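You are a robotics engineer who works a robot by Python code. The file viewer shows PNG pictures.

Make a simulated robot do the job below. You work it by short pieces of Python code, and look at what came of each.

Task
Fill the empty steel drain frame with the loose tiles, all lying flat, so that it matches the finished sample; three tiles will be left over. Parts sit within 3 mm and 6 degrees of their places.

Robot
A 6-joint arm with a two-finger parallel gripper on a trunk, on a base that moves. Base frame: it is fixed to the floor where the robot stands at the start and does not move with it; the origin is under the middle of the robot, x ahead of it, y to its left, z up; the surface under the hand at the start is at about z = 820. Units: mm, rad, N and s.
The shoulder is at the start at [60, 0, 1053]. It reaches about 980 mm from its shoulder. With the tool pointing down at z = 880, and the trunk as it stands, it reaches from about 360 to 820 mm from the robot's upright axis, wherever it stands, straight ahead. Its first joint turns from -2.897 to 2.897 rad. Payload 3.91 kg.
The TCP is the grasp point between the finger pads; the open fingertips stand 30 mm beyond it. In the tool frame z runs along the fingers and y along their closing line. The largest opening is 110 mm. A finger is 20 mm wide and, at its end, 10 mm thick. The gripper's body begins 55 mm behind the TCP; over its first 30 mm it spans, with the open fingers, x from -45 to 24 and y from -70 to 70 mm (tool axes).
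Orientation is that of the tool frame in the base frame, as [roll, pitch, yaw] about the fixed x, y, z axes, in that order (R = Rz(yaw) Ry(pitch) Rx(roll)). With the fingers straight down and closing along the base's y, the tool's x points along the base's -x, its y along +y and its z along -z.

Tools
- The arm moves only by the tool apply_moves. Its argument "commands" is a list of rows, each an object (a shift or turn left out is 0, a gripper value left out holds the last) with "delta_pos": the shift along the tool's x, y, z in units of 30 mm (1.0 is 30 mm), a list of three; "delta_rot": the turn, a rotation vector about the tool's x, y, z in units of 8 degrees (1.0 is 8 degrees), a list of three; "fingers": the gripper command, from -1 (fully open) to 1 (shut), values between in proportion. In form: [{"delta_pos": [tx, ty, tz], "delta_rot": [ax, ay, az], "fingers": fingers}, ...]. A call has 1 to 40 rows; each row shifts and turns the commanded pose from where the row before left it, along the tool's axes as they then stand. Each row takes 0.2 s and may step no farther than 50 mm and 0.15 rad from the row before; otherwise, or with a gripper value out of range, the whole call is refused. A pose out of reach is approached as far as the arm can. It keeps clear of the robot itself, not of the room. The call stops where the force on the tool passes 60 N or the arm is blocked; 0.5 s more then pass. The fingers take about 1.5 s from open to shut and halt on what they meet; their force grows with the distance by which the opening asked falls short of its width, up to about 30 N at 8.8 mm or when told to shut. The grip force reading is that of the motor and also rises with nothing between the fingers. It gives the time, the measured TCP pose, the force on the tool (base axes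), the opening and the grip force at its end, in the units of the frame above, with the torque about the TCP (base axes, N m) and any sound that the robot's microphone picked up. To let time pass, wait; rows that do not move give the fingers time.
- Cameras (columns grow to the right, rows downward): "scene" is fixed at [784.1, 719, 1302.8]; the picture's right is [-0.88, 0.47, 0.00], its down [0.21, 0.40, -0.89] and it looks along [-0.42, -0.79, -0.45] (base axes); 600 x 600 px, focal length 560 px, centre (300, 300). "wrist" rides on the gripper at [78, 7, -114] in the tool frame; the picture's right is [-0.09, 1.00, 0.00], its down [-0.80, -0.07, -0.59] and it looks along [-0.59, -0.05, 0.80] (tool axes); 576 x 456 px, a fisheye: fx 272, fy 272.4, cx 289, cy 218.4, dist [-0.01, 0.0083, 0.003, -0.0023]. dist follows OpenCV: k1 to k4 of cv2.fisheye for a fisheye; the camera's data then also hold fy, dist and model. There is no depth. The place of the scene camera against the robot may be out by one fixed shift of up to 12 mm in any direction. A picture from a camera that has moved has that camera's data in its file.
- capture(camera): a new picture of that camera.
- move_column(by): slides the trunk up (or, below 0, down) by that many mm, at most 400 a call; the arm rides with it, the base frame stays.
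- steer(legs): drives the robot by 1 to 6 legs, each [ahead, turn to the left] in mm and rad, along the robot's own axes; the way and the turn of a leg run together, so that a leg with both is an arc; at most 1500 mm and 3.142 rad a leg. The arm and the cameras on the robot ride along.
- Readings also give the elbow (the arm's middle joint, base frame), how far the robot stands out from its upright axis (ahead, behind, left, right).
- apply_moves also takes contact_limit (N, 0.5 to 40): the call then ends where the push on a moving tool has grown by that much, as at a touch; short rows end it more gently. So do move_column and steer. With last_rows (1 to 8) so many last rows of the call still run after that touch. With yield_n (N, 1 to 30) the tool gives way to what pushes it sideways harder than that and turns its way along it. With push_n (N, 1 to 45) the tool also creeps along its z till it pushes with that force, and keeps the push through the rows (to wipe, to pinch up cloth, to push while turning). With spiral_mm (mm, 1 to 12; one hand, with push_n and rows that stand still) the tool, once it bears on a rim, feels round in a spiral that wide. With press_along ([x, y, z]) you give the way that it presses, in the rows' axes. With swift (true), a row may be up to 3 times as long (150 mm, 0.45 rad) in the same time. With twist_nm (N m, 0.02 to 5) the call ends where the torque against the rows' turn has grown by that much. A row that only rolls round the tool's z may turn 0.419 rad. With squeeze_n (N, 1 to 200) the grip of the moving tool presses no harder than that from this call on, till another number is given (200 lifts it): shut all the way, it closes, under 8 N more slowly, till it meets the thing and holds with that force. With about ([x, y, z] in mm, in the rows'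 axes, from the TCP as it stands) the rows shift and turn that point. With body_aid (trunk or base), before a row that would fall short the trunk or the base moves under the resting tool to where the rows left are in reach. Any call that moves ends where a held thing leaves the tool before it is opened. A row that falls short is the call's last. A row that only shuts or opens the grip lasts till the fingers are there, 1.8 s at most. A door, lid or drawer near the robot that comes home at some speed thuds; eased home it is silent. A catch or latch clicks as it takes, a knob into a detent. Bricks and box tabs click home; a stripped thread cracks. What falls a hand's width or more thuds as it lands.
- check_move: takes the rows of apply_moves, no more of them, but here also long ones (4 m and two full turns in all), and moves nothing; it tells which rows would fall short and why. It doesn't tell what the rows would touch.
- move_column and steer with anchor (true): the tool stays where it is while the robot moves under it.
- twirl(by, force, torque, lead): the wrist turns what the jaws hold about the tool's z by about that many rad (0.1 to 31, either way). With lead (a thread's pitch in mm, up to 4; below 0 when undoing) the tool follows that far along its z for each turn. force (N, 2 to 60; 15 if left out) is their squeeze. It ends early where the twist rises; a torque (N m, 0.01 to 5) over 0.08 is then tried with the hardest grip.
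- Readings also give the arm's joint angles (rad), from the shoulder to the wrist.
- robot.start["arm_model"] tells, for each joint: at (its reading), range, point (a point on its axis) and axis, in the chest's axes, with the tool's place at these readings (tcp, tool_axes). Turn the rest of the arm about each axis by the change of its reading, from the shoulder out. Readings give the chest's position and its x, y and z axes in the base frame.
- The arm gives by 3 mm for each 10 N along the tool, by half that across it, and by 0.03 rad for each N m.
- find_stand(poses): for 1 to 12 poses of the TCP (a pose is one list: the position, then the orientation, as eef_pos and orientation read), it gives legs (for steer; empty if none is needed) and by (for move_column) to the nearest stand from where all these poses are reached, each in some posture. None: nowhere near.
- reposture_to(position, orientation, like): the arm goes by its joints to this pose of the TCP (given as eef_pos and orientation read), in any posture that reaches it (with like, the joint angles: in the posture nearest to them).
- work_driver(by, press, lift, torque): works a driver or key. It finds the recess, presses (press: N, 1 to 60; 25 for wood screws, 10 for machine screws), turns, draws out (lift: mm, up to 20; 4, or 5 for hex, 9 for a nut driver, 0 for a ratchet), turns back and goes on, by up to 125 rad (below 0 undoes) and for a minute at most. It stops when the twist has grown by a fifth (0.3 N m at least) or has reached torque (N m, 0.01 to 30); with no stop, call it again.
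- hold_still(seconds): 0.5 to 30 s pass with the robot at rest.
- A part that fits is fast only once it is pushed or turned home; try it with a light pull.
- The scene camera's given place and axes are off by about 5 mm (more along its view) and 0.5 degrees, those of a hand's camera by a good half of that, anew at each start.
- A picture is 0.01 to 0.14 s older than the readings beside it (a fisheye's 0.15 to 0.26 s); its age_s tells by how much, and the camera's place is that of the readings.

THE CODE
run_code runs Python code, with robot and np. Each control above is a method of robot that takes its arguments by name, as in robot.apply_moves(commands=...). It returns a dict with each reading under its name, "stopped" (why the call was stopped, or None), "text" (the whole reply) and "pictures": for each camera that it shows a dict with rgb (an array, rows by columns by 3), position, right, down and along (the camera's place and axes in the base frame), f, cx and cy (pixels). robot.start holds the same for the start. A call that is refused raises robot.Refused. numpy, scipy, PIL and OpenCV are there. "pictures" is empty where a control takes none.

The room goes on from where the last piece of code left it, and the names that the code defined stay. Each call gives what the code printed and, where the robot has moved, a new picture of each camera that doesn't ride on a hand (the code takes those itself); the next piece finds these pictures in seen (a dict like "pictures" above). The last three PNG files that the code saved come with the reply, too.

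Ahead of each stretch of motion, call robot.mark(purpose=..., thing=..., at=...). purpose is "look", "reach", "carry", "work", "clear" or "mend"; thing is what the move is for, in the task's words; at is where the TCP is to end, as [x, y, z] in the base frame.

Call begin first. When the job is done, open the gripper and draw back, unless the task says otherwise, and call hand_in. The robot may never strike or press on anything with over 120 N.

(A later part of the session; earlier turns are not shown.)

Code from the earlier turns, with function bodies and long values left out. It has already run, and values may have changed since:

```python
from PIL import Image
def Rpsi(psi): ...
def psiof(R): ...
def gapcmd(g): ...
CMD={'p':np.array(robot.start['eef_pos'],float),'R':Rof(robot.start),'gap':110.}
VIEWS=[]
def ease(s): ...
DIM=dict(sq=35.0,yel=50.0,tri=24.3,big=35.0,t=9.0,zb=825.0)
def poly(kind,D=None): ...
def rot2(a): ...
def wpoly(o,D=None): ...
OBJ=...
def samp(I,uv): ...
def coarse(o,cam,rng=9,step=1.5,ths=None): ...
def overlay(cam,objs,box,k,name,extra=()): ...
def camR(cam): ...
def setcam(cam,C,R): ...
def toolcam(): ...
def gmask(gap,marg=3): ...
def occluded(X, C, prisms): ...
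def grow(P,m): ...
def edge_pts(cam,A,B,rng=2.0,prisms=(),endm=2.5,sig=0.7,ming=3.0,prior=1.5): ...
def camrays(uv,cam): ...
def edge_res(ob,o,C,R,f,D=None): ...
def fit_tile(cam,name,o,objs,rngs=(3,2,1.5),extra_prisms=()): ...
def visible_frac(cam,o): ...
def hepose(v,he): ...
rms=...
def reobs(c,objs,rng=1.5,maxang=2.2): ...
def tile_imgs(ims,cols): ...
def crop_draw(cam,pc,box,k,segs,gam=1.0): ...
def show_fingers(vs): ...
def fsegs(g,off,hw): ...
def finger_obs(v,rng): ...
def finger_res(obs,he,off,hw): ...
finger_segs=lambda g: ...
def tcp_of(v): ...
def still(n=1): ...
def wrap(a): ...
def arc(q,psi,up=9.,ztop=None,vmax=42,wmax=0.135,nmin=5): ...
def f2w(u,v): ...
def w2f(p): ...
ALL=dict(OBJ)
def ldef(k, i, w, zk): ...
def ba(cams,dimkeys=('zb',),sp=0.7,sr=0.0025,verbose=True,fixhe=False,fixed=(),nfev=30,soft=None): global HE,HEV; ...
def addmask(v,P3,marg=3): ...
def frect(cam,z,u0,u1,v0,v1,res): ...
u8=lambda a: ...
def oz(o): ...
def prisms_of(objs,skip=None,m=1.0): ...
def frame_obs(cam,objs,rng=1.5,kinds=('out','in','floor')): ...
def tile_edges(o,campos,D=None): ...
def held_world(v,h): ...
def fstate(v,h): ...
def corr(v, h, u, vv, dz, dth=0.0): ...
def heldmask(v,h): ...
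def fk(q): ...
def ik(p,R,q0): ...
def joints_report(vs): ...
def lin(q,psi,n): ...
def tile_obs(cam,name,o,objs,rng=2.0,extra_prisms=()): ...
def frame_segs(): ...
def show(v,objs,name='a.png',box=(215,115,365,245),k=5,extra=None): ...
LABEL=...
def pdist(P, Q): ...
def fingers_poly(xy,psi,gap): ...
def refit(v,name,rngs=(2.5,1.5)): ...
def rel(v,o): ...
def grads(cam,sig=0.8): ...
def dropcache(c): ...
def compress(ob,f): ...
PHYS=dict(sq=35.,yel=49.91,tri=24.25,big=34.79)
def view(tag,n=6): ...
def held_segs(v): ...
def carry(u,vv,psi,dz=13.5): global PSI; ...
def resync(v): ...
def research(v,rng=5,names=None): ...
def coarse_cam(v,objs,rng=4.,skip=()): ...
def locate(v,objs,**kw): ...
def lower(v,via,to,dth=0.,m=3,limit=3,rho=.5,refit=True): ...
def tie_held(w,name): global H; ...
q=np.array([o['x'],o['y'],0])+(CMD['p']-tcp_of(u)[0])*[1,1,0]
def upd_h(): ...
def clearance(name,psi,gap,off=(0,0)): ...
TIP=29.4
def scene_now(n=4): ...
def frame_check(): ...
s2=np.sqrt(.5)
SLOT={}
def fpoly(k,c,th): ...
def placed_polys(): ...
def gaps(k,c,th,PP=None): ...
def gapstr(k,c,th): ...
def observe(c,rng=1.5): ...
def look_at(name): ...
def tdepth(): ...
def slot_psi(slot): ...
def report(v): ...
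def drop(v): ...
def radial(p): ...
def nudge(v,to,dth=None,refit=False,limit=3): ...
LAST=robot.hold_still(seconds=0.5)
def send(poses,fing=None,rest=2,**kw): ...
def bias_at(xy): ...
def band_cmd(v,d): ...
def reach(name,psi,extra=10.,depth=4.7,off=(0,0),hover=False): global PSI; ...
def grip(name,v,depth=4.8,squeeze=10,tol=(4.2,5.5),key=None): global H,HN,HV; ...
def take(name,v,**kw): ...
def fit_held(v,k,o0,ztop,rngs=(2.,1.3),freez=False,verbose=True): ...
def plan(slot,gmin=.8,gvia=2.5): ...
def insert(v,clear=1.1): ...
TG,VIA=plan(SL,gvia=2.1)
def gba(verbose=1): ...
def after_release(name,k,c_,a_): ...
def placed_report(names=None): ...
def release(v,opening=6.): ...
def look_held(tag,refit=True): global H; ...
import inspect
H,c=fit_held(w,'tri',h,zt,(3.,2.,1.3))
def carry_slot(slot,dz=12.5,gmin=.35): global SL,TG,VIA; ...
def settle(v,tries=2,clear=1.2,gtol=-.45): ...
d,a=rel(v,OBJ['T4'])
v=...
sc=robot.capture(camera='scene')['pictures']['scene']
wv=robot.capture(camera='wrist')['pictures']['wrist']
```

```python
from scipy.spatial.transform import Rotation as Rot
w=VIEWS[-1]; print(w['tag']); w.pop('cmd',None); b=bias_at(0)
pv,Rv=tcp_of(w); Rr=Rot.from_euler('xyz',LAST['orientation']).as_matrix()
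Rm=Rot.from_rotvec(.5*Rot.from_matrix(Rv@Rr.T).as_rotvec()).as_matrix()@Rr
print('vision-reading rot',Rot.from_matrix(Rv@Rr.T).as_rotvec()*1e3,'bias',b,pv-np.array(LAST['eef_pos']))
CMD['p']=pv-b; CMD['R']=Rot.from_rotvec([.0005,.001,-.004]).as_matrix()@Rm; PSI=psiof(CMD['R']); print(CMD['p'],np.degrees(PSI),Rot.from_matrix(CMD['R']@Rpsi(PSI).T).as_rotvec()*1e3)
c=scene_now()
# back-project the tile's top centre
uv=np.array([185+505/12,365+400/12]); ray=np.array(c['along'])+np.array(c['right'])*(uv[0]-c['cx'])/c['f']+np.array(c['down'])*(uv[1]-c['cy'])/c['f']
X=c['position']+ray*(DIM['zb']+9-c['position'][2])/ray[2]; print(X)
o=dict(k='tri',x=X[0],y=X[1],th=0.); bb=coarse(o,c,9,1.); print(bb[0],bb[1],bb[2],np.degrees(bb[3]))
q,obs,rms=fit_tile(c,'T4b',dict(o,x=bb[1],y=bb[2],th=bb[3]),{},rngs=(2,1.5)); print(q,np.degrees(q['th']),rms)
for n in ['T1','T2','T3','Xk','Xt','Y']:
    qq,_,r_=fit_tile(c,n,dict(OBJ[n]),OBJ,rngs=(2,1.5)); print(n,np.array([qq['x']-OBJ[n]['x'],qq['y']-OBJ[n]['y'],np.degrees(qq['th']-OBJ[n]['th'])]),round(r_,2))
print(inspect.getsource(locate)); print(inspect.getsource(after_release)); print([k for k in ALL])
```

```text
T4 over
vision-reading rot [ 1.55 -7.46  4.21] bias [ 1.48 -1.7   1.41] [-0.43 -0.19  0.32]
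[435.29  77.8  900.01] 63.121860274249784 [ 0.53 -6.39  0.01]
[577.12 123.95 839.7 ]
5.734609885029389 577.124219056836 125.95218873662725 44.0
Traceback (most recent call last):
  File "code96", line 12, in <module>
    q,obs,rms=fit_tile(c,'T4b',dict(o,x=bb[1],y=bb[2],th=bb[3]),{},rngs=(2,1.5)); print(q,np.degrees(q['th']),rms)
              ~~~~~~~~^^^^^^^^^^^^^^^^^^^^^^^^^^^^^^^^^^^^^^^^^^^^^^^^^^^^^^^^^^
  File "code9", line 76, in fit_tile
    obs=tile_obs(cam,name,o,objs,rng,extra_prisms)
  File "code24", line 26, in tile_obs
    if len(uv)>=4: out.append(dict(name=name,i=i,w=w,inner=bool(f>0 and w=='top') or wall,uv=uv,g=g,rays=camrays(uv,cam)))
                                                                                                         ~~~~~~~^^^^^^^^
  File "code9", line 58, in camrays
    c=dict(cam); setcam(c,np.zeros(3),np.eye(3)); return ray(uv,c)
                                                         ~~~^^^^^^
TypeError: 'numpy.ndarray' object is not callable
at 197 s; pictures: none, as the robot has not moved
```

```python
import linecache,ast
hits=[]
for fn in list(linecache.cache):
    if fn.startswith('code'):
        src=''.join(linecache.cache[fn][2])
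        try: t_=ast.parse(src)
        except Exception: continue
        for nd in t_.body:
            if isinstance(nd,ast.FunctionDef) and nd.name=='ray': hits.append((int(fn[4:]),ast.get_source_segment(src,nd)))
hits.sort(); print([h_[0] for h_ in hits]); print(hits[-1][1]); exec(hits[-1][1],globals())
w=view('T4 lost'); w.pop('cmd',None); locate(w,OBJ); gba(0); observe(w,1.3); gba(0)
pv,Rv=tcp_of(w); print(pv,'vision-reading rot',Rot.from_matrix(Rv@Rr.T).as_rotvec()*1e3)
c=scene_now()
q,obs,rms=fit_tile(c,'T4b',dict(k='tri',x=bb[1],y=bb[2],th=bb[3]),{},rngs=(2,1.5)); print(q,np.degrees(q['th']),rms)
for n in ['T1','T2','T3','Xk','Xt','Y']:
    qq,_,r_=fit_tile(c,n,dict(OBJ[n]),OBJ,rngs=(2,1.5)); print(n,np.array([qq['x']-OBJ[n]['x'],qq['y']-OBJ[n]['y'],np.degrees(qq['th']-OBJ[n]['th'])]),round(r_,2))
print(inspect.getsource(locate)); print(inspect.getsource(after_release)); print([k for k in ALL])
```

```text
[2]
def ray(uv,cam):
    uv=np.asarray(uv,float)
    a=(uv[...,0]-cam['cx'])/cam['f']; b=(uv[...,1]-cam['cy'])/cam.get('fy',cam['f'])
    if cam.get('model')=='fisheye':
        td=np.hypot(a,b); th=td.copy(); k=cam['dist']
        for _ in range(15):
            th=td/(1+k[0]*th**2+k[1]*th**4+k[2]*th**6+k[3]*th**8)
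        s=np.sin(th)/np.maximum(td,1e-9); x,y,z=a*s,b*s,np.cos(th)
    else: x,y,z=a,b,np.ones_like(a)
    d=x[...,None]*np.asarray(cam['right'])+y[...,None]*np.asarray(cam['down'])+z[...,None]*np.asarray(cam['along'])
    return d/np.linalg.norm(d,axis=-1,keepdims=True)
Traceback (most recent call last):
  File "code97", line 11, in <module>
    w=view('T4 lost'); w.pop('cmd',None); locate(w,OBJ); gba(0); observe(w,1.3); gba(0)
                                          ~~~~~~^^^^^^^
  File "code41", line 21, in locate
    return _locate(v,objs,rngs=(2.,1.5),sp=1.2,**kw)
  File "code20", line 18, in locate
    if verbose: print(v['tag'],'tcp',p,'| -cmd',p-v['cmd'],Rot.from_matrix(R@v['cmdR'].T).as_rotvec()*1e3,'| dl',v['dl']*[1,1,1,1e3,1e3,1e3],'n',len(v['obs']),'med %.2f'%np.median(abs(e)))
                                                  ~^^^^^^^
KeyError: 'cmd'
at 197 s; pictures: none, as the robot has not moved
```

```python
w=VIEWS[-1]; w['cmd']=CMD['p'].copy(); locate(w,OBJ); gba(0); observe(w,1.3); gba(0); w.pop('cmd')
pv,Rv=tcp_of(w); print(pv,'vision-reading rot',Rot.from_matrix(Rv@Rr.T).as_rotvec()*1e3)
c=scene_now()
q,obs,rms=fit_tile(c,'T4b',dict(k='tri',x=bb[1],y=bb[2],th=bb[3]),{},rngs=(2,1.5)); print(q,np.degrees(q['th']),rms)
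for n in ['T1','T2','T3','Xk','Xt','Y']:
    qq,_,r_=fit_tile(c,n,dict(OBJ[n]),OBJ,rngs=(2,1.5)); print(n,np.array([qq['x']-OBJ[n]['x'],qq['y']-OBJ[n]['y'],np.degrees(qq['th']-OBJ[n]['th'])]),round(r_,2))
print([k for k in ALL])
```

```text
T4 lost tcp [436.7   76.1  901.42] | -cmd [ 1.41 -1.71  1.41] [ 0.64 -5.48  6.35] | dl [-0.59  0.28  0.54  0.27 -8.09  5.74] n 59 med 0.62
[436.81  76.08 901.42] vision-reading rot [ 1.51 -7.14  4.19]
{'k': 'tri', 'x': np.float64(576.7852247022068), 'y': np.float64(125.0472201085612), 'th': np.float64(0.7558923175963962)} 43.309439564635916 0.3864457676708628
T1 [-0.7   1.07 -0.53] 0.28
T2 [-0.75  0.81 -0.62] 0.35
T3 [ 0.56  0.54 -0.79] 0.17
Xk [ 0.75 -0.45 -0.17] 0.31
Xt [-0.46  0.23 -0.22] 0.25
Y [ 0.21  0.   -0.35] 0.33
['R2', 'R3', 'R4', 'Y', 'W1', 'W2', 'W3', 'W4', 'B1', 'B2', 'B3', 'B4', 'B5', 'B6', 'B7', 'B8', 'T1', 'T2', 'T3', 'T4', 'Xr', 'Xk', 'Xt', 'R1', 'F', 'R1p', 'R2p', 'R3p', 'R4p', 'W1g', 'W1p', 'W3g', 'W3f', 'W3p', 'W2g', 'W2p', 'W4g', 'W4p', 'B2g', 'B2p', 'B5g', 'B5p', 'B3b', 'B3g', 'B3p', 'B1g', 'B1p', 'B7g', 'B7p', 'B6g', 'B6p', 'B8g', 'B8bg', 'B8p', 'B4g', 'B4p', 'T4g']
at 197 s; pictures: none, as the robot has not moved
```

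```python
OBJ['T4b']=ALL['T4b']=dict(k='tri',x=float(q['x']),y=float(q['y']),th=float(q['th']))
def reach(name,psi,extra=10.,depth=5.7,off=(0,0),hover=False,up=9.,purpose='reach'):
    global PSI
    o=OBJ[name]; g=DIM[o['k']]+extra; b=bias_at(0); print('clearance',clearance(name,psi,g,off),'bias',b); xy=np.array([o['x'],o['y']])+rot2(psi)@off; q=np.r_[xy,DIM['zb']+9-depth+TIP]-b
    robot.mark(purpose=purpose,thing=LABEL[name[0]],at=[round(xy[0]),round(xy[1]),round(DIM['zb']+9-depth+TIP)])
    P=arc(q+[0,0,15],psi,up=up,ztop=None if up else CMD['p'][2])+[(q+[0,0,d],Rpsi(psi)) for d in((8,) if hover else (7,2,0))]; send(P,[None if up else gapcmd(g)]+[gapcmd(g)]*(len(P)-1)); PSI=psi
    return look_at(name)
def take(name,v,depth=5.6,tol=(5.1,6.5)):
    w=grip(name,v,depth=depth,tol=tol); tie_held(w,name); ok=abs(LAST['finger_gap']-PHYS[H['k']]+.5)<1.5 and 4.75<tdepth()<6.9; print('held ok',ok,'true depth %.2f'%tdepth()); return ok
v=reach('T4b',OBJ['T4b']['th'],extra=12.,up=0.,purpose='mend')
```

```text
clearance [(66.7, 'block1'), (69.7, 'B6p')] bias [ 1.48 -1.7   1.4 ]
t 199.4 n 11 pos [575.5, 124.9, 864.9] err [ 0.2  -1.85  2.9 ] rot err(mrad) [-1.12  0.32  0.7 ] F [-0.2, 0.1, 0.4] gap 35.7 0.1 stopped None
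T4b at tcp [575.44 126.13 863.53] | -cmd [ 0.14 -0.62  1.53] [-2.06 -2.71 -0.79] | dl [-0.98  0.25 -1.04 -2.38 -1.62 -2.21] n 15 med 0.43
tile in hand frame [ 0.12 -1.73] true depth 6.03 ang -0.71
at 199 s; pictures: scene, a.png
```

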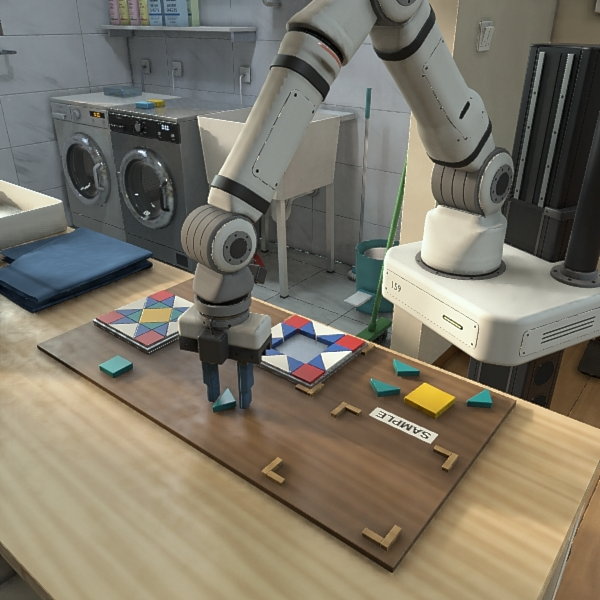

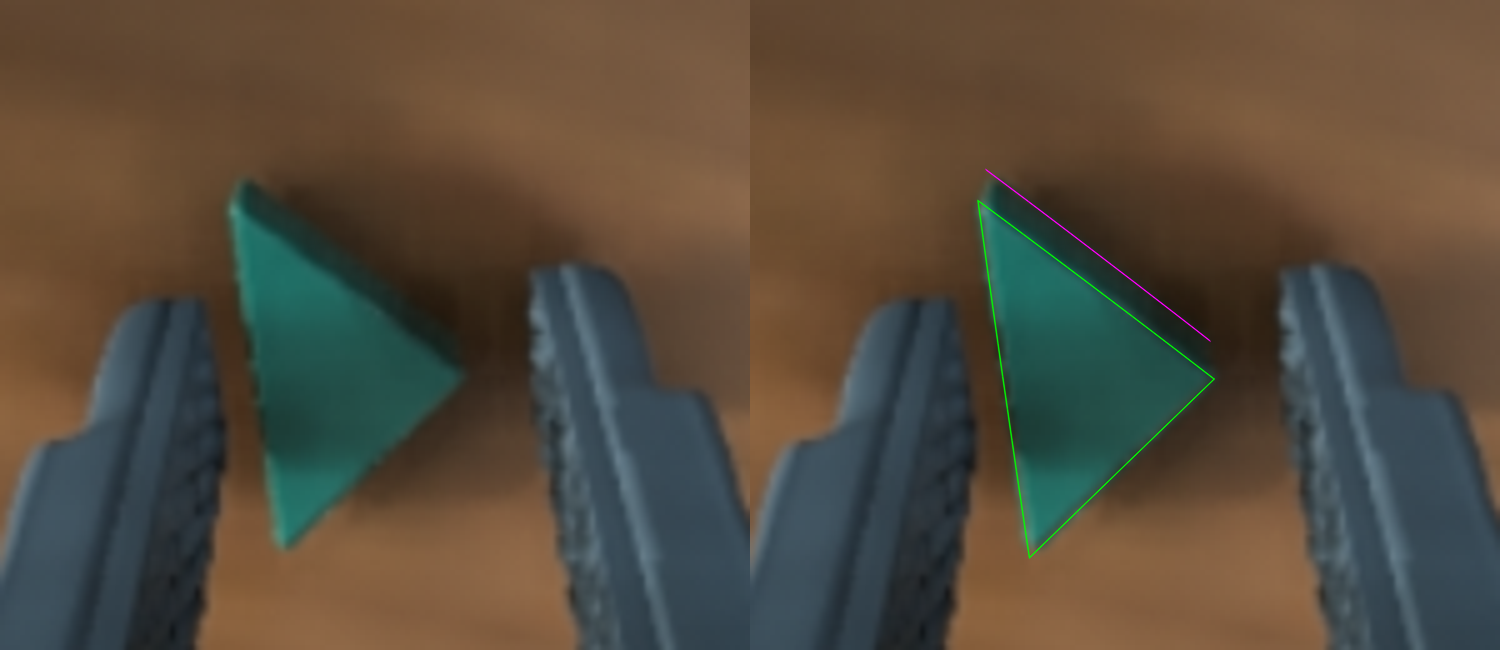

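```python
if take('T4b',v,depth=6.5,tol=(6.3,6.8)) or 6.5<tdepth()<7.2:
    v=carry_slot('T-+'); report(v)
```

```text
true depth 6.03
t 201.0 n 4 pos [575.4, 125.7, 863.9] err [ 0.1  -1.05  2.37] rot err(mrad) [0.47 1.82 2.7 ] F [-0.1, 0.0, 0.6] gap 23.5 8.5 stopped None
T4b grip tcp [576.64 125.55 862.5 ] | -cmd [ 1.33 -1.2   0.97] [-0.9  -2.65  0.38] | dl [-0.12  0.17  0.18 -0.76 -2.09 -1.11] n 11 med 0.22
held [ -0.57   0.16   0.04 -22.66] [(0, 'top', 64, 0.26), (1, 'top', 46, 0.02), (2, 'top', 54, -0.01), (2, 'bot', 48, 0.02)]
depth tied 7.34 tcp-cmd [ 1.37 -1.25  0.84] dl [-0.02  0.18  0.11 -1.49 -1.69 -0.89]
held ok True true depth 6.74
T-+ target [-27.05  27.83] off nominal [-0.12  0.9 ] {'R3p': 1.26, 'W3p': 2.07, 'W4p': 3.11, 'B5p': 0.26, 'B1p': 0.35} | via [ 2.45 -2.45] {'R3p': 3.71, 'W3p': 3.21, 'B5p': 2.7, 'B1p': 2.81, 'B4p': 3.65} | path min 0.26
psi 68.48302398194707
t 203.3 n 11 pos [389.9, 67.2, 878.8] err [-1.12 -1.51  1.07] rot err(mrad) [-3.01  0.54  3.34] F [-0.7, -0.3, -0.1] gap 23.5 8.7 stopped None
T4b over tcp [390.99  68.14 878.46] | -cmd [-0.02 -0.56  0.74] [-2.56 -0.55  3.01] | dl [ 0.67 -1.07 -0.37  1.41  0.83  0.45] n 34 med 0.58
held [ -0.77   0.16   0.01 -22.66] [(0, 'top', 64, -0.13), (1, 'top', 46, -0.29), (2, 'top', 54, -0.55), (2, 'bot', 51, 0.05)]
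STATE u,v,dz,ang [-25.64  26.71  11.82   0.11]
to target [-1.48  1.05] off nominal [ 1.36 -0.15] ang 0.13 tips over tops 5.08 {'R3p': 2.71, 'W3p': 1.75, 'W4p': 3.44, 'B5p': 1.79, 'B1p': 1.43}
at 203 s; pictures: scene, b.png, a.png
```

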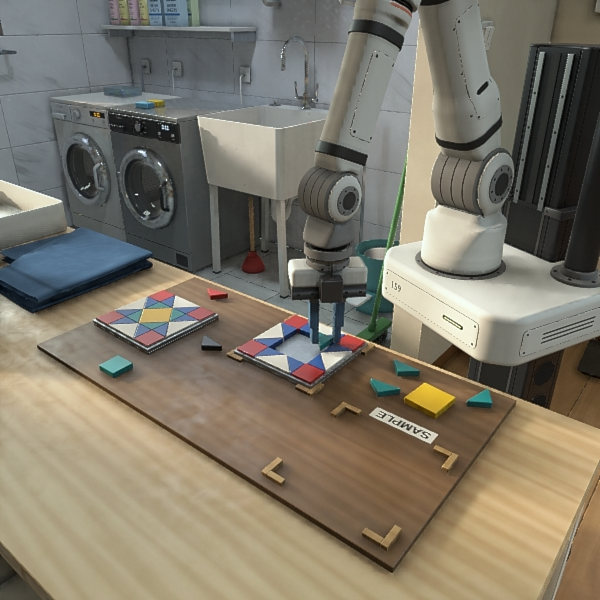

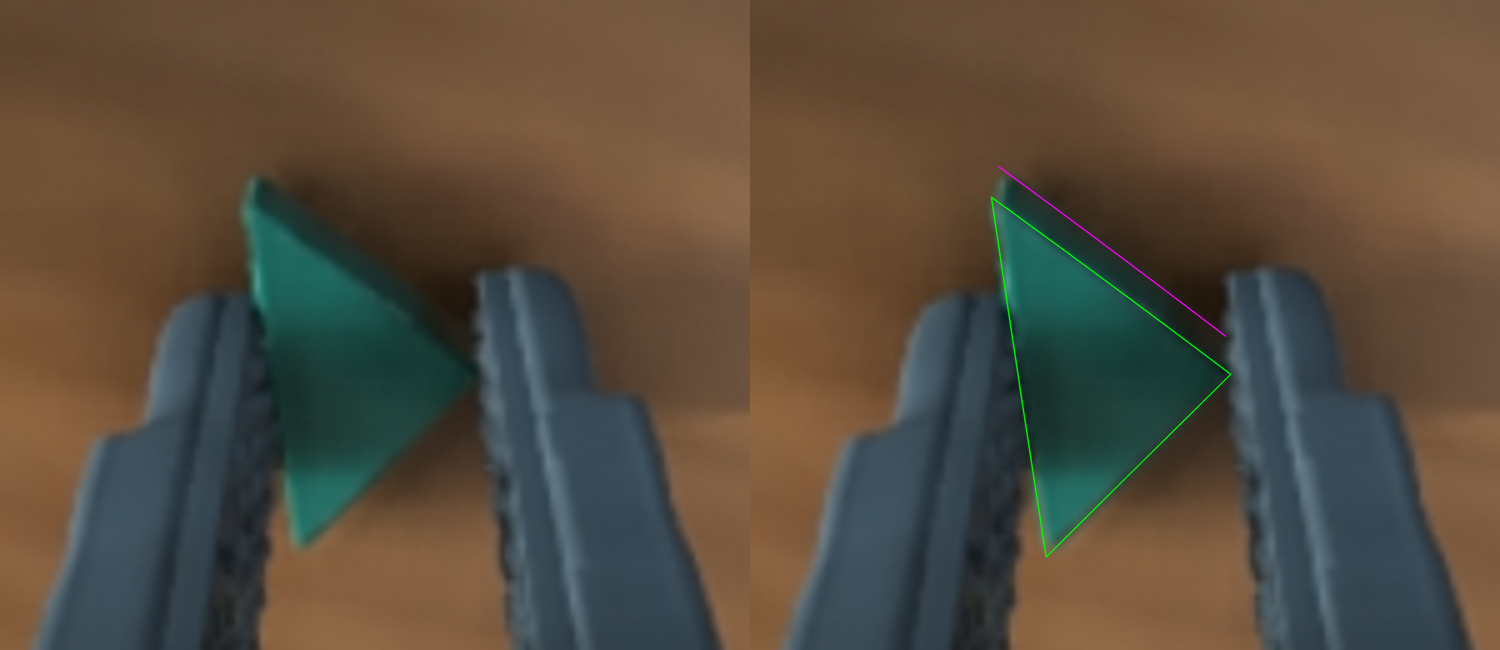

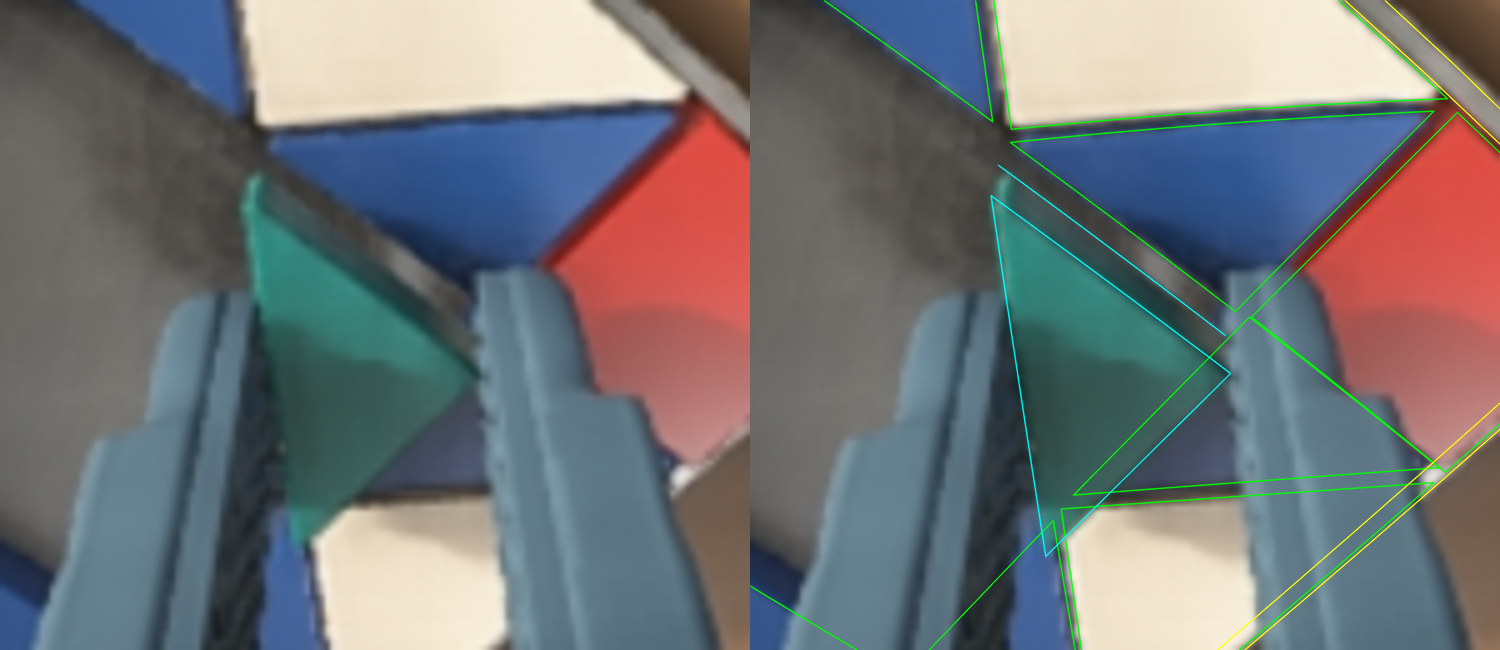

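```python
sh=np.array([-.8,.7,-.3]); CMD['p']=CMD['p']+sh
for w_ in VIEWS[-3:]: print(w_['tag']); w_['cmd']=w_['cmd']+sh
VIA=fstate(v,H)[:2]+[.3,-.5]
v=insert(v,clear=.9); v,ok=settle(v,clear=.8)
if ok: Image.open('a.png').save('c.png'); v=drop(v)
```

```text
T4b at
T4b grip
T4b over
t 205.5 n 10 pos [388.7, 68.5, 874.4] err [ 0.88 -1.61  1.67] rot err(mrad) [-3.01  0.55  5.57] F [0.1, 0.0, -0.3] gap 23.5 8.0 stopped None
T4b in tcp [389.32  68.09 874.47] | -cmd [ 1.5  -2.02  1.74] [-2.12 -1.08  3.31] | dl [ 0.3  -0.31  0.38  1.43 -2.42  0.22] n 26 med 0.50
held [ -1.07   0.17   0.06 -22.66] [(0, 'top', 63, 0.01), (1, 'top', 47, -0.16), (2, 'top', 54, -0.87), (2, 'bot', 47, 0.27)]
STATE u,v,dz,ang [-27.14  27.42   7.83   0.07]
to target [0.09 0.41] off nominal [-0.21  0.49] ang 0.07 tips over tops 1.09 {'R3p': 1.16, 'W3p': 2.41, 'W4p': 2.79, 'B5p': 0.21, 'B1p': 0.77}
settled True
t 206.1 n 1 pos [388.8, 68.5, 874.2] err [ 0.98 -1.61  1.47] rot err(mrad) [-3.01  0.55  5.57] F [-0.5, -0.5, -0.4] gap 29.5 0.1 stopped None
[(0, 'top', 65, -0.0)]
R1p [ 54.7 -54.6] 0.0 | R2p [54.4 54.5] 0.1 | R3p [-54.4  54.5] 0.1 | R4p [-53.8 -53.1] -0.0 | W1p [  0.1 -54.7] -0.1 | W3p [-0.2 54.6] -0.0 | W2p [54.5 -0.4] 0.2 | W4p [-54.7   0.3] 0.2 | B2p [0.7 0.2] -0.6 | B5p [ 0.4 -0.4] 0.4 | B3p [ 1.8 -1. ] 0.6 | B1p [-1.4  0.3] 0.3 | B7p [ 0.  -0.3] 0.2 | B6p [1.8 0.9] 0.3 | B8p [-0.6 -1.2] 0.0 | B4p [0.3 1.4] 1.0 | T4bp [-0.3  0.6] 0.4
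LIES off nominal [-0.32  0.6 ] to target [0.2 0.3]
at 206 s; pictures: scene, c.png, a.png
```

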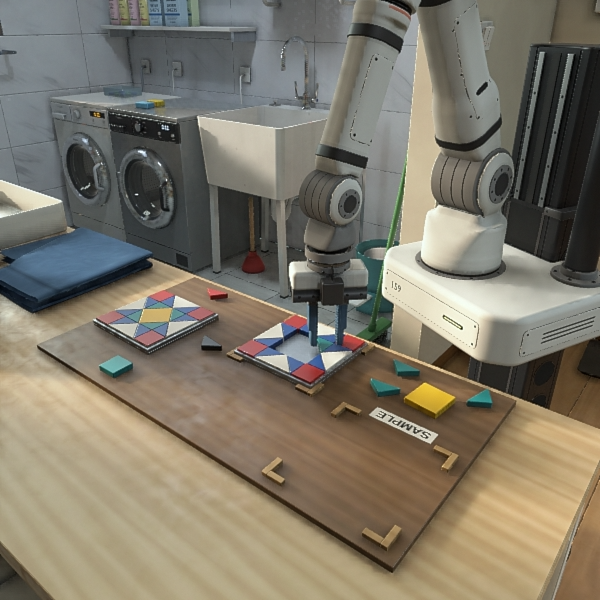

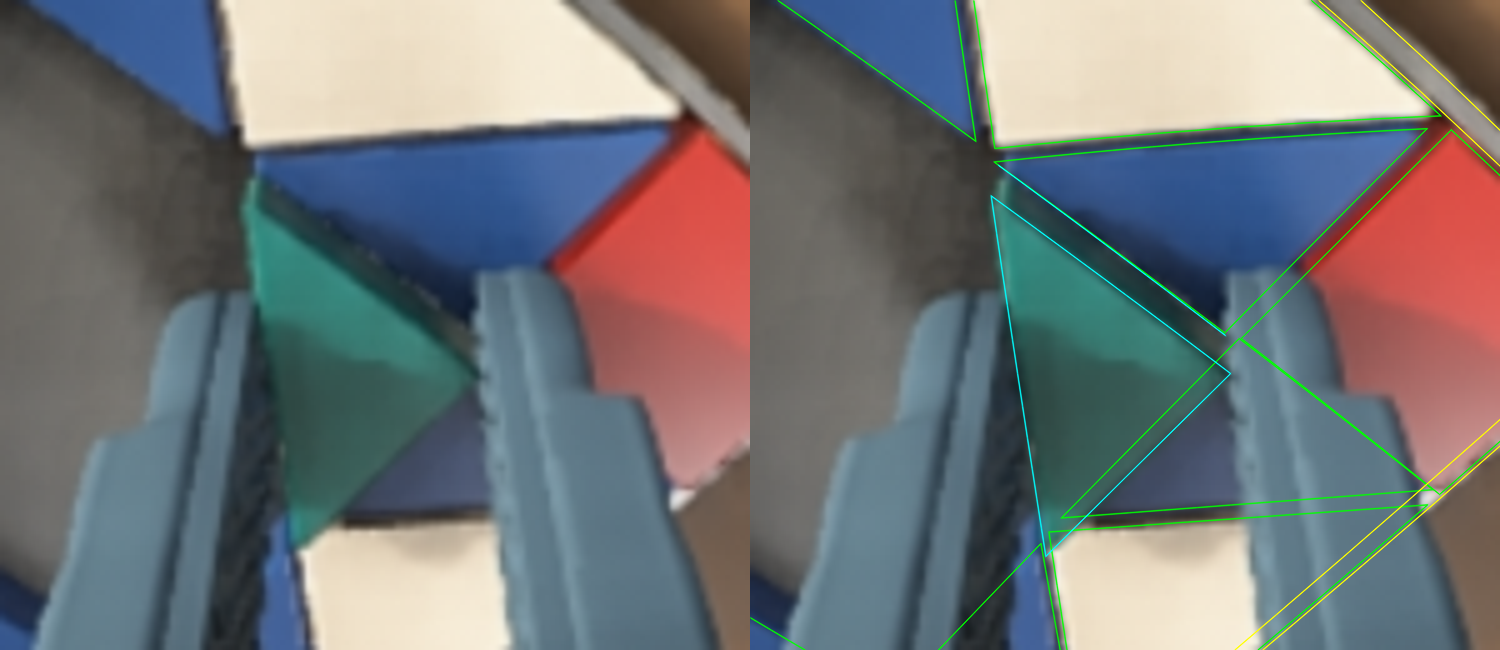

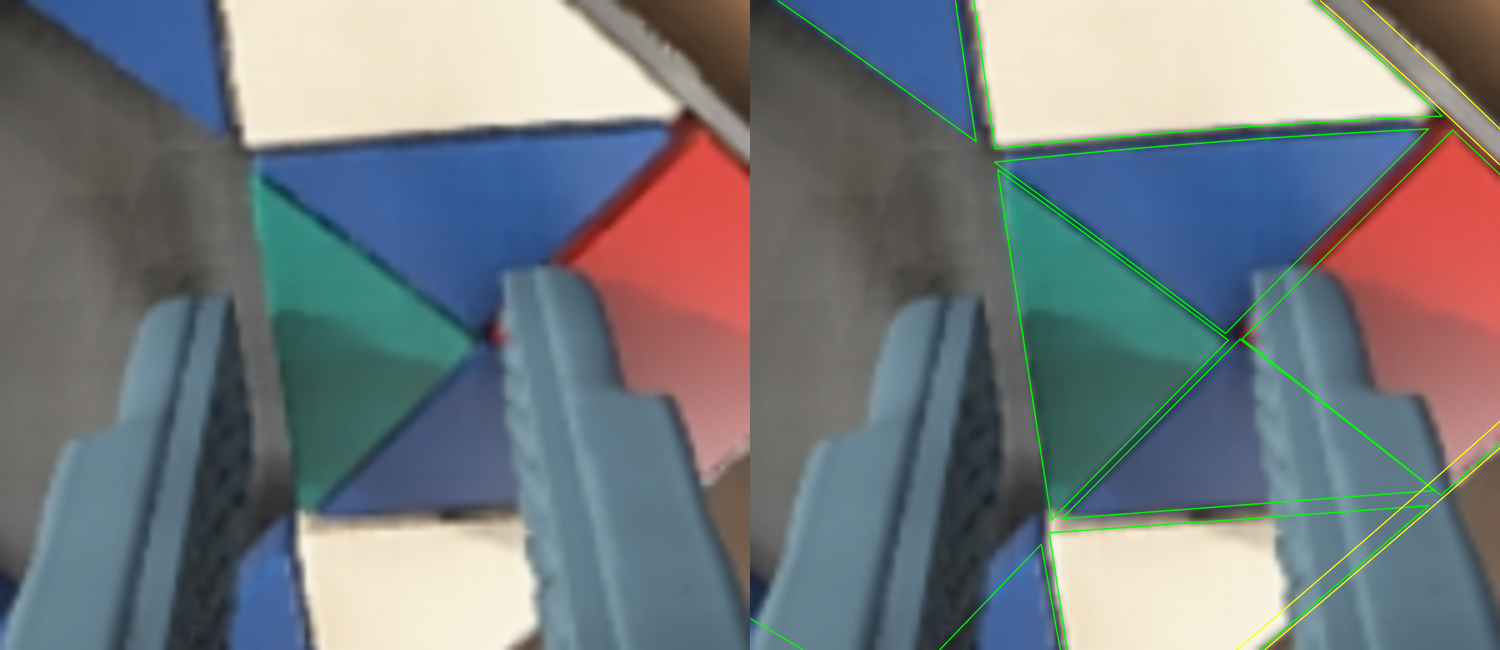

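```python
for n,ps in (('T2',wrap(OBJ['T2']['th']-np.pi)),('T1',wrap(OBJ['T1']['th']-np.pi)),('T3',OBJ['T3']['th'])): print(n,np.degrees(ps),clearance(n,ps,DIM['tri']+10,(0,0)))
ps=wrap(OBJ['T2']['th']-np.pi)
if clearance('T2',ps,DIM['tri']+10,(0,0))[0][0]>4:
    v=reach('T2',ps,depth=5.9)
    d,a=rel(v,OBJ['T2'])
    if 2<d[2]+TIP<8 and abs(d[1])<3.5:
        if take('T2',v,depth=5.9,tol=(5.4,6.7)): v=carry_slot('T+-'); report(v)
```

```text
T2 119.17065812263284 [(21.0, 'T1'), (25.6, 'Y')]
T1 108.66609418629123 [(19.4, 'T2'), (33.8, 'Y')]
T3 9.000114370166264 [(19.7, 'Y'), (64.5, 'T2')]
clearance [(21.0, 'T1'), (25.6, 'Y')] bias [ 1.48 -1.7   1.38]
t 209.4 n 16 pos [375.5, 200.9, 861.4] err [ 0.96 -1.47 -0.43] rot err(mrad) [-7.37 -1.16  3.66] F [-0.6, 0.1, -0.7] gap 33.6 0.1 stopped None
T2 at tcp [375.73 200.57 862.48] | -cmd [ 1.18 -1.8   0.65] [-6.71  0.27  4.34] | dl [ 0.46  0.86  0.45  1.61 -0.86  2.01] n 16 med 0.65
tile in hand frame [ 0.06 -0.38] true depth 6.64 ang 179.75
true depth 6.64
t 210.6 n 1 pos [375.7, 201.0, 861.3] err [ 1.16 -1.37 -0.53] rot err(mrad) [-8.35  0.58  3.66] F [-0.5, -0.7, 3.0] gap 23.5 9.1 stopped None
T2 grip tcp [376.26 200.65 862.45] | -cmd [ 1.71 -1.71  0.62] [-6.7   3.79  3.45] | dl [1.11 0.81 0.41 1.81 2.06 1.31] n 12 med 0.24
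held [  0.16  -0.23 179.94 -22.73] [(0, 'top', 67, -0.23), (1, 'top', 53, -0.22), (1, 'bot', 50, -0.07), (2, 'top', 48, -0.15)]
depth tied 7.27 tcp-cmd [ 1.67 -1.7   0.6 ] dl [0.95 0.89 0.45 1.26 1.17 1.07]
held ok True true depth 6.67
T+- target [ 27.83 -27.21] off nominal [ 0.91 -0.28] {'R1p': 1.28, 'W1p': 3.17, 'W2p': 1.95, 'B2p': 0.28, 'B3p': 1.6} | via [-2.1   2.45] {'R1p': 3.73, 'W1p': 3.95, 'W2p': 2.81, 'B2p': 2.73, 'B3p': 3.7} | path min 0.28
psi 68.5673841345569
t 213.5 n 14 pos [457.2, 39.7, 879.2] err [ 0.71 -2.68  1.34] rot err(mrad) [-10.22  -4.16   2.9 ] F [0.6, -0.1, 0.3] gap 23.5 8.0 stopped None
T2 over tcp [457.18  40.46 879.44] | -cmd [ 0.69 -1.92  1.57] [-5.85 -2.3   3.19] | dl [ 0.27  0.56 -0.33  0.83 -0.07  0.32] n 49 med 0.71
held [  0.44  -0.18 180.15 -22.74] [(0, 'top', 67, 0.83), (1, 'top', 52, -0.92), (1, 'bot', 50, 0.32), (2, 'top', 45, 0.33)]
STATE u,v,dz,ang [ 25.12 -24.6   12.84   0.39]
to target [ 2.8  -2.49] off nominal [-1.89  2.21] ang 0.29 tips over tops 6.18 {'R1p': 3.83, 'W1p': 3.87, 'W2p': 3.63, 'B2p': 2.67}
at 214 s; pictures: scene, b.png, a.png
```

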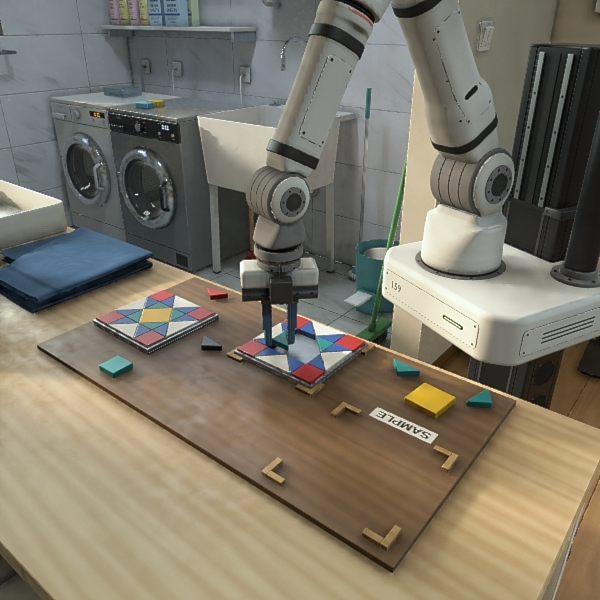

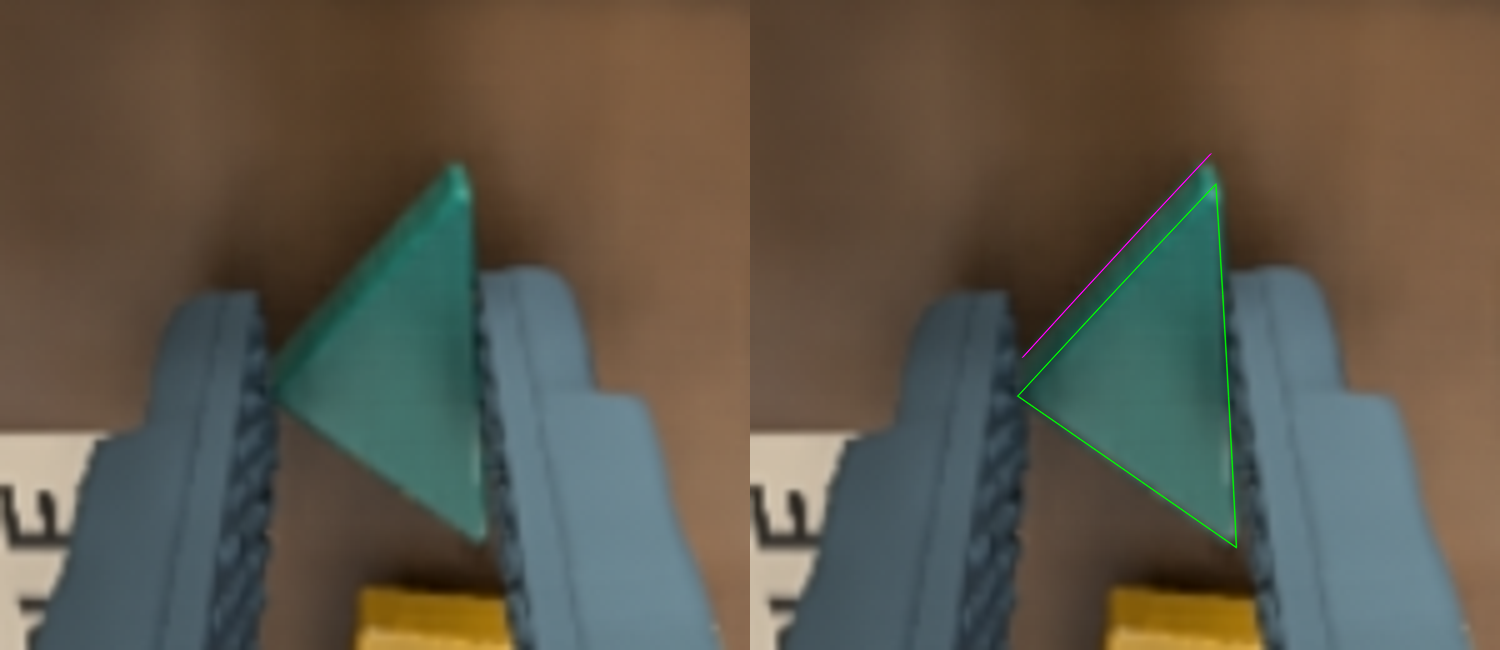

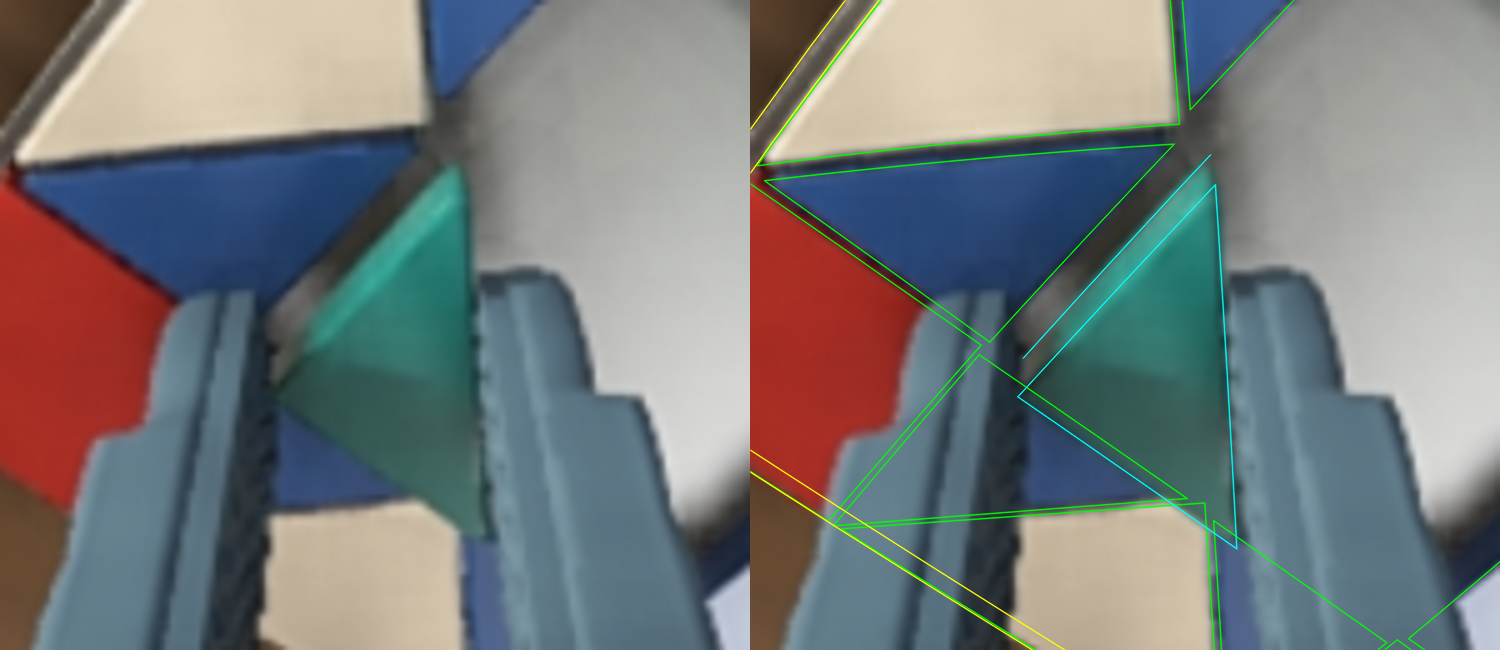

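```python
TG=SLOT[SL]['c']+[1.05,-.6]
v=insert(v,clear=.8); v,ok=settle(v,clear=.8,gtol=-.9)
if ok: Image.open('a.png').save('c.png'); v=drop(v)
```

```text
t 215.7 n 10 pos [459.6, 38.1, 874.3] err [-0.58 -2.62  2.12] rot err(mrad) [-6.71 -3.35  0.9 ] F [-0.3, -0.4, 0.0] gap 23.5 8.7 stopped None
T2 in tcp [460.77  39.23 874.61] | -cmd [ 0.58 -1.49  2.43] [-6.87 -1.66  0.28] | dl [-0.53  1.12 -0.37  1.84  1.72  0.42] n 45 med 0.60
held [  0.1   -0.13 180.02 -22.74] [(0, 'top', 67, 0.37), (1, 'top', 51, -1.14), (1, 'bot', 50, 0.02), (2, 'top', 45, -0.11)]
STATE u,v,dz,ang [ 27.78 -27.24   8.01  -0.17]
to target [ 0.2  -0.29] off nominal [ 0.85 -0.31] ang -0.17 tips over tops 1.35 {'R1p': 1.22, 'W1p': 3.09, 'W2p': 1.99, 'B2p': 0.32, 'B3p': 1.59}
t 216.7 n 4 pos [462.1, 37.6, 874.8] err [ 1.62 -2.93  2.95] rot err(mrad) [-6.71 -3.35  0.9 ] F [1.3, 1.0, 0.3] gap 23.5 8.9 stopped None
T2 in tcp [461.77  38.88 874.33] | -cmd [ 1.29 -1.66  2.48] [-7.31 -1.84  0.23] | dl [-0.66  0.02 -0.13  0.64  1.5  -0.17] n 45 med 0.56
held [  0.15  -0.12 180.15 -22.74] [(0, 'top', 67, 0.34), (1, 'top', 50, -0.76), (1, 'bot', 50, -0.01), (2, 'top', 45, -0.12)]
STATE u,v,dz,ang [ 28.55 -27.94   7.7   -0.16]
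to target [-0.58  0.42] off nominal [ 1.63 -1.02] ang -0.16 tips over tops 1.05 {'R1p': 0.52, 'W1p': 3.13, 'W2p': 1.94, 'B2p': -0.38, 'B3p': 0.82}
settled True
t 217.3 n 1 pos [462.3, 37.6, 874.6] err [ 1.82 -2.93  2.75] rot err(mrad) [-6.71 -3.35  0.9 ] F [-0.7, -0.5, -0.6] gap 29.3 0.0 stopped None
[(0, 'top', 63, 0.01)]
R1p [ 54.7 -54.6] -0.0 | R2p [54.4 54.5] 0.1 | R3p [-54.5  54.4] 0.1 | R4p [-53.8 -53.1] -0.0 | W1p [  0.2 -54.7] -0.2 | W3p [-0.2 54.6] 0.0 | W2p [54.5 -0.4] 0.2 | W4p [-54.7   0.2] 0.2 | B2p [0.8 0.2] -0.6 | B5p [ 0.5 -0.4] 0.3 | B3p [ 1.8 -1. ] 0.6 | B1p [-1.5  0.3] 0.3 | B7p [ 0.2 -0. ] 0.2 | B6p [1.8 0.9] 0.3 | B8p [-0.2 -0.7] -0.0 | B4p [0.3 1.4] 1.0 | T4bp [-0.5  0.8] 0.2 | T2p [ 1.7 -1.1] 1.6
LIES off nominal [ 1.69 -1.08] to target [-0.64  0.48]
at 217 s; pictures: scene, c.png, a.png
```

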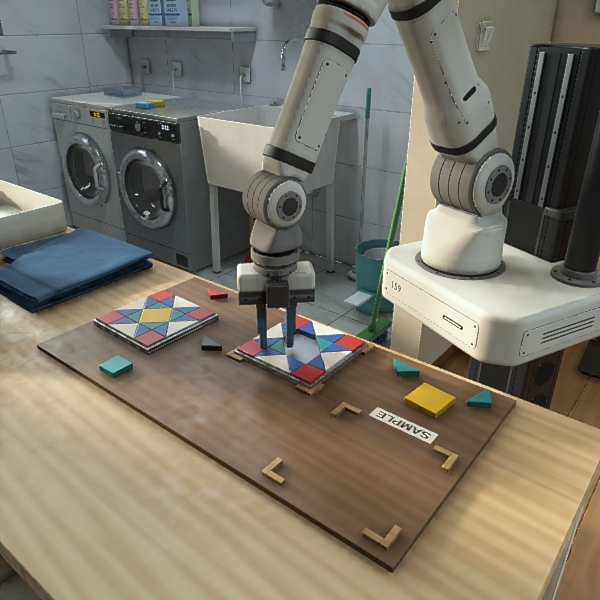

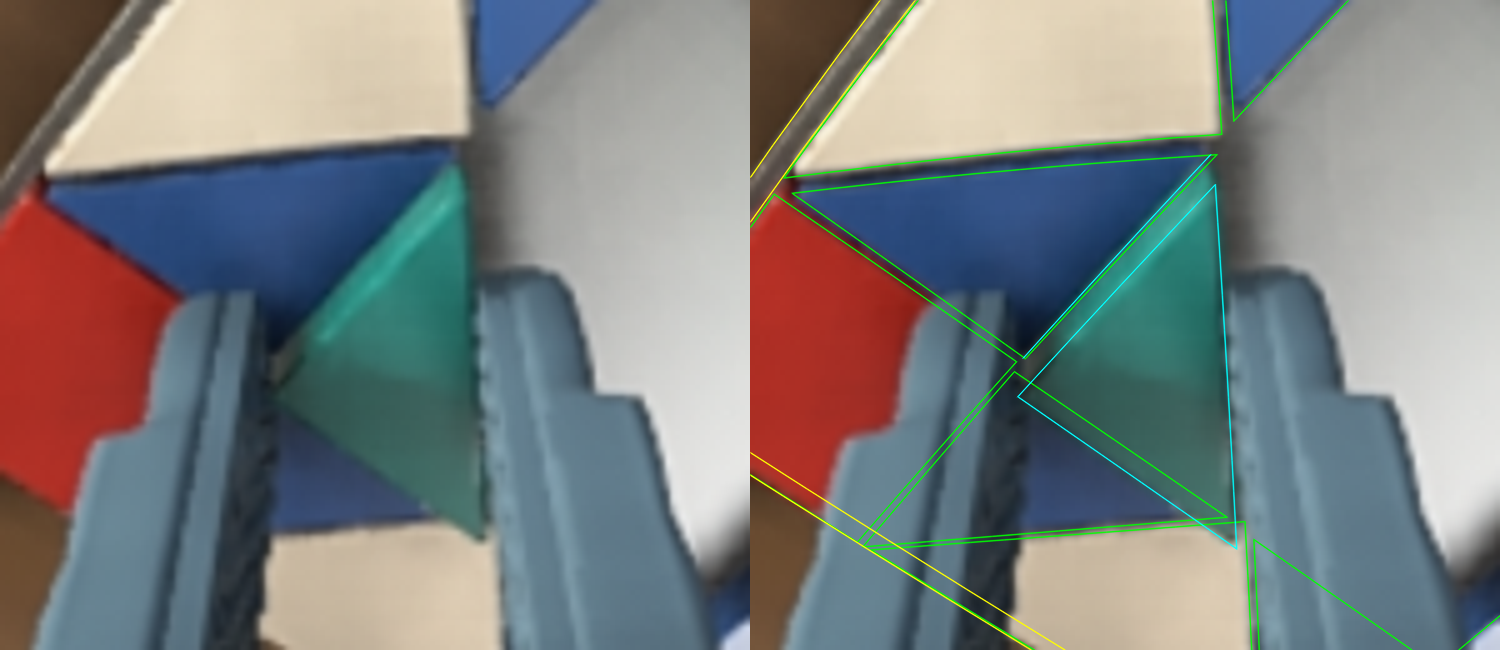

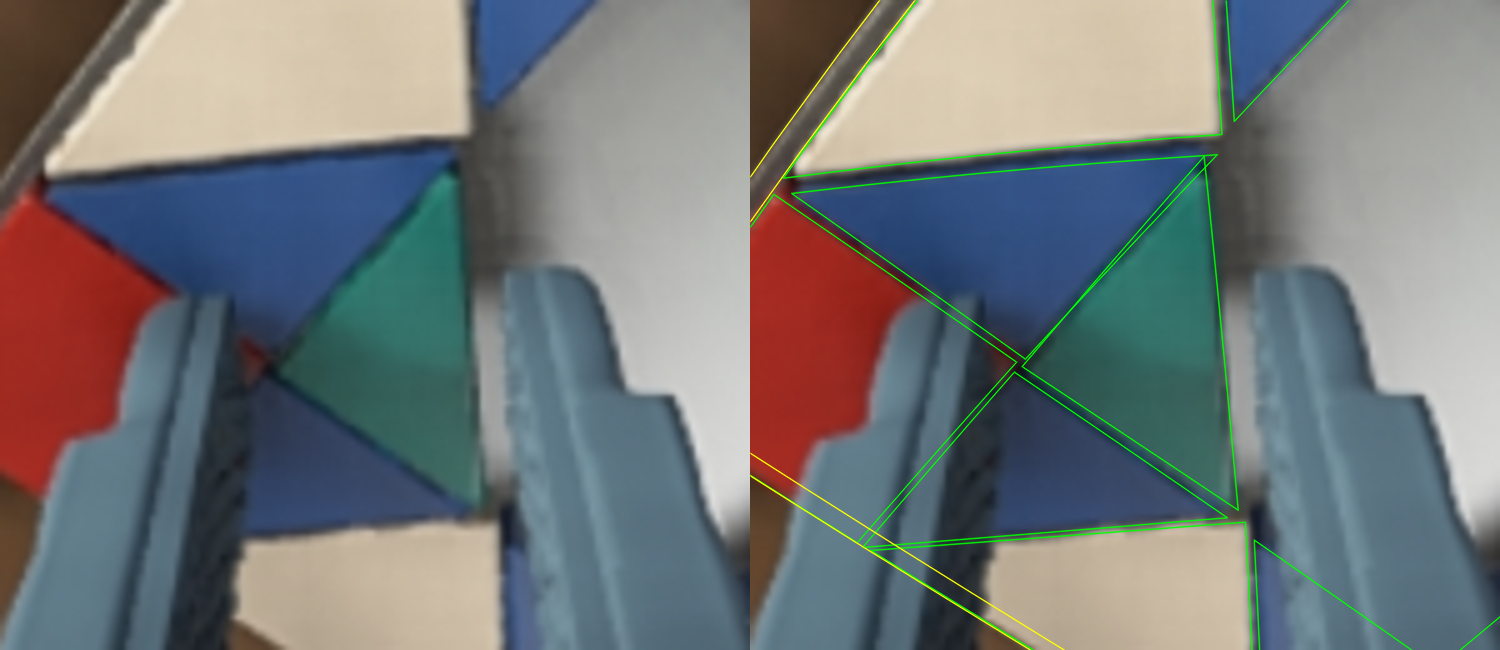

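```python
ps=wrap(OBJ['T1']['th']-np.pi)
v=reach('T1',ps,depth=5.4)
d,a=rel(v,OBJ['T1'])
if 2<d[2]+TIP<8 and abs(d[1])<3.5:
    if take('T1',v,depth=5.8,tol=(5.3,6.6)): v=carry_slot('T--'); report(v)
```

```text
clearance [(33.8, 'Y'), (58.8, 'block4')] bias [ 1.36 -1.72  1.51]
t 220.2 n 14 pos [319.2, 175.5, 862.9] err [-0.1  -0.5   0.71] rot err(mrad) [-5.25 -0.1   3.78] F [1.0, 0.8, -0.5] gap 33.6 0.0 stopped None
T1 at tcp [319.78 174.79 863.25] | -cmd [ 0.48 -1.22  1.06] [-5.67  1.98  2.48] | dl [ 2.05 -0.4   0.74 -0.01  3.39  1.53] n 18 med 0.52
tile in hand frame [-0.67 -0.75] true depth 5.88 ang 179.90
true depth 5.88
t 221.6 n 1 pos [319.4, 175.6, 863.0] err [ 0.1  -0.4   0.81] rot err(mrad) [-5.25 -0.1   1.78] F [-0.2, 0.5, 0.5] gap 23.5 8.2 stopped None
T1 grip tcp [319.79 174.79 863.12] | -cmd [ 0.49 -1.21  0.93] [-6.99  0.73  2.36] | dl [ 1.62 -0.36  0.63 -1.11  1.46  1.65] n 15 med 0.44
held [ -0.87  -0.22 179.92 -23.5 ] [(0, 'top', 68, -0.19), (1, 'top', 45, -0.64), (1, 'bot', 50, -0.05), (2, 'top', 48, -0.13)]
depth tied 6.50 tcp-cmd [ 0.48 -1.16  0.99] dl [ 1.43 -0.35  0.69 -0.78  0.53  0.71]
held ok True true depth 5.90
T-- target [-27.39 -27.83] off nominal [-0.46 -0.9 ] {'R4p': 0.31, 'W1p': 2.73, 'W4p': 3.31, 'B7p': 0.34, 'B8p': 0.83} | via [2.45 1.75] {'R4p': 2.76, 'W1p': 2.69, 'W4p': 3.82, 'B2p': 3.56, 'B5p': 3.88, 'B7p': 2.79, 'B8p': 2.58} | path min 0.31
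psi -21.424753306331976
t 227.7 n 30 pos [412.6, 18.3, 878.5] err [ 0.66 -2.51  0.05] rot err(mrad) [-5.94  0.17  5.33] F [-0.4, 0.4, 0.2] gap 23.5 8.6 stopped None
T1 over tcp [413.3   18.42 878.97] | -cmd [ 1.37 -2.39  0.52] [-3.84 -4.73  2.6 ] | dl [ 0.72 -0.56 -0.2   1.92 -2.44 -0.25] n 30 med 0.49
held [ -0.75  -0.34 179.91 -23.48] [(0, 'top', 68, 0.09), (1, 'top', 53, -0.59), (1, 'bot', 48, 0.29), (2, 'top', 46, 0.18)]
STATE u,v,dz,ang [-25.05 -27.15  11.67   0.13]
to target [-2.33 -0.76] off nominal [ 1.87 -0.14] ang 0.13 tips over tops 5.75 {'R4p': 2.67, 'W1p': 1.76, 'B2p': 3.29, 'B7p': 2.69, 'B8p': 1.57}
at 228 s; pictures: scene, b.png, a.png
```

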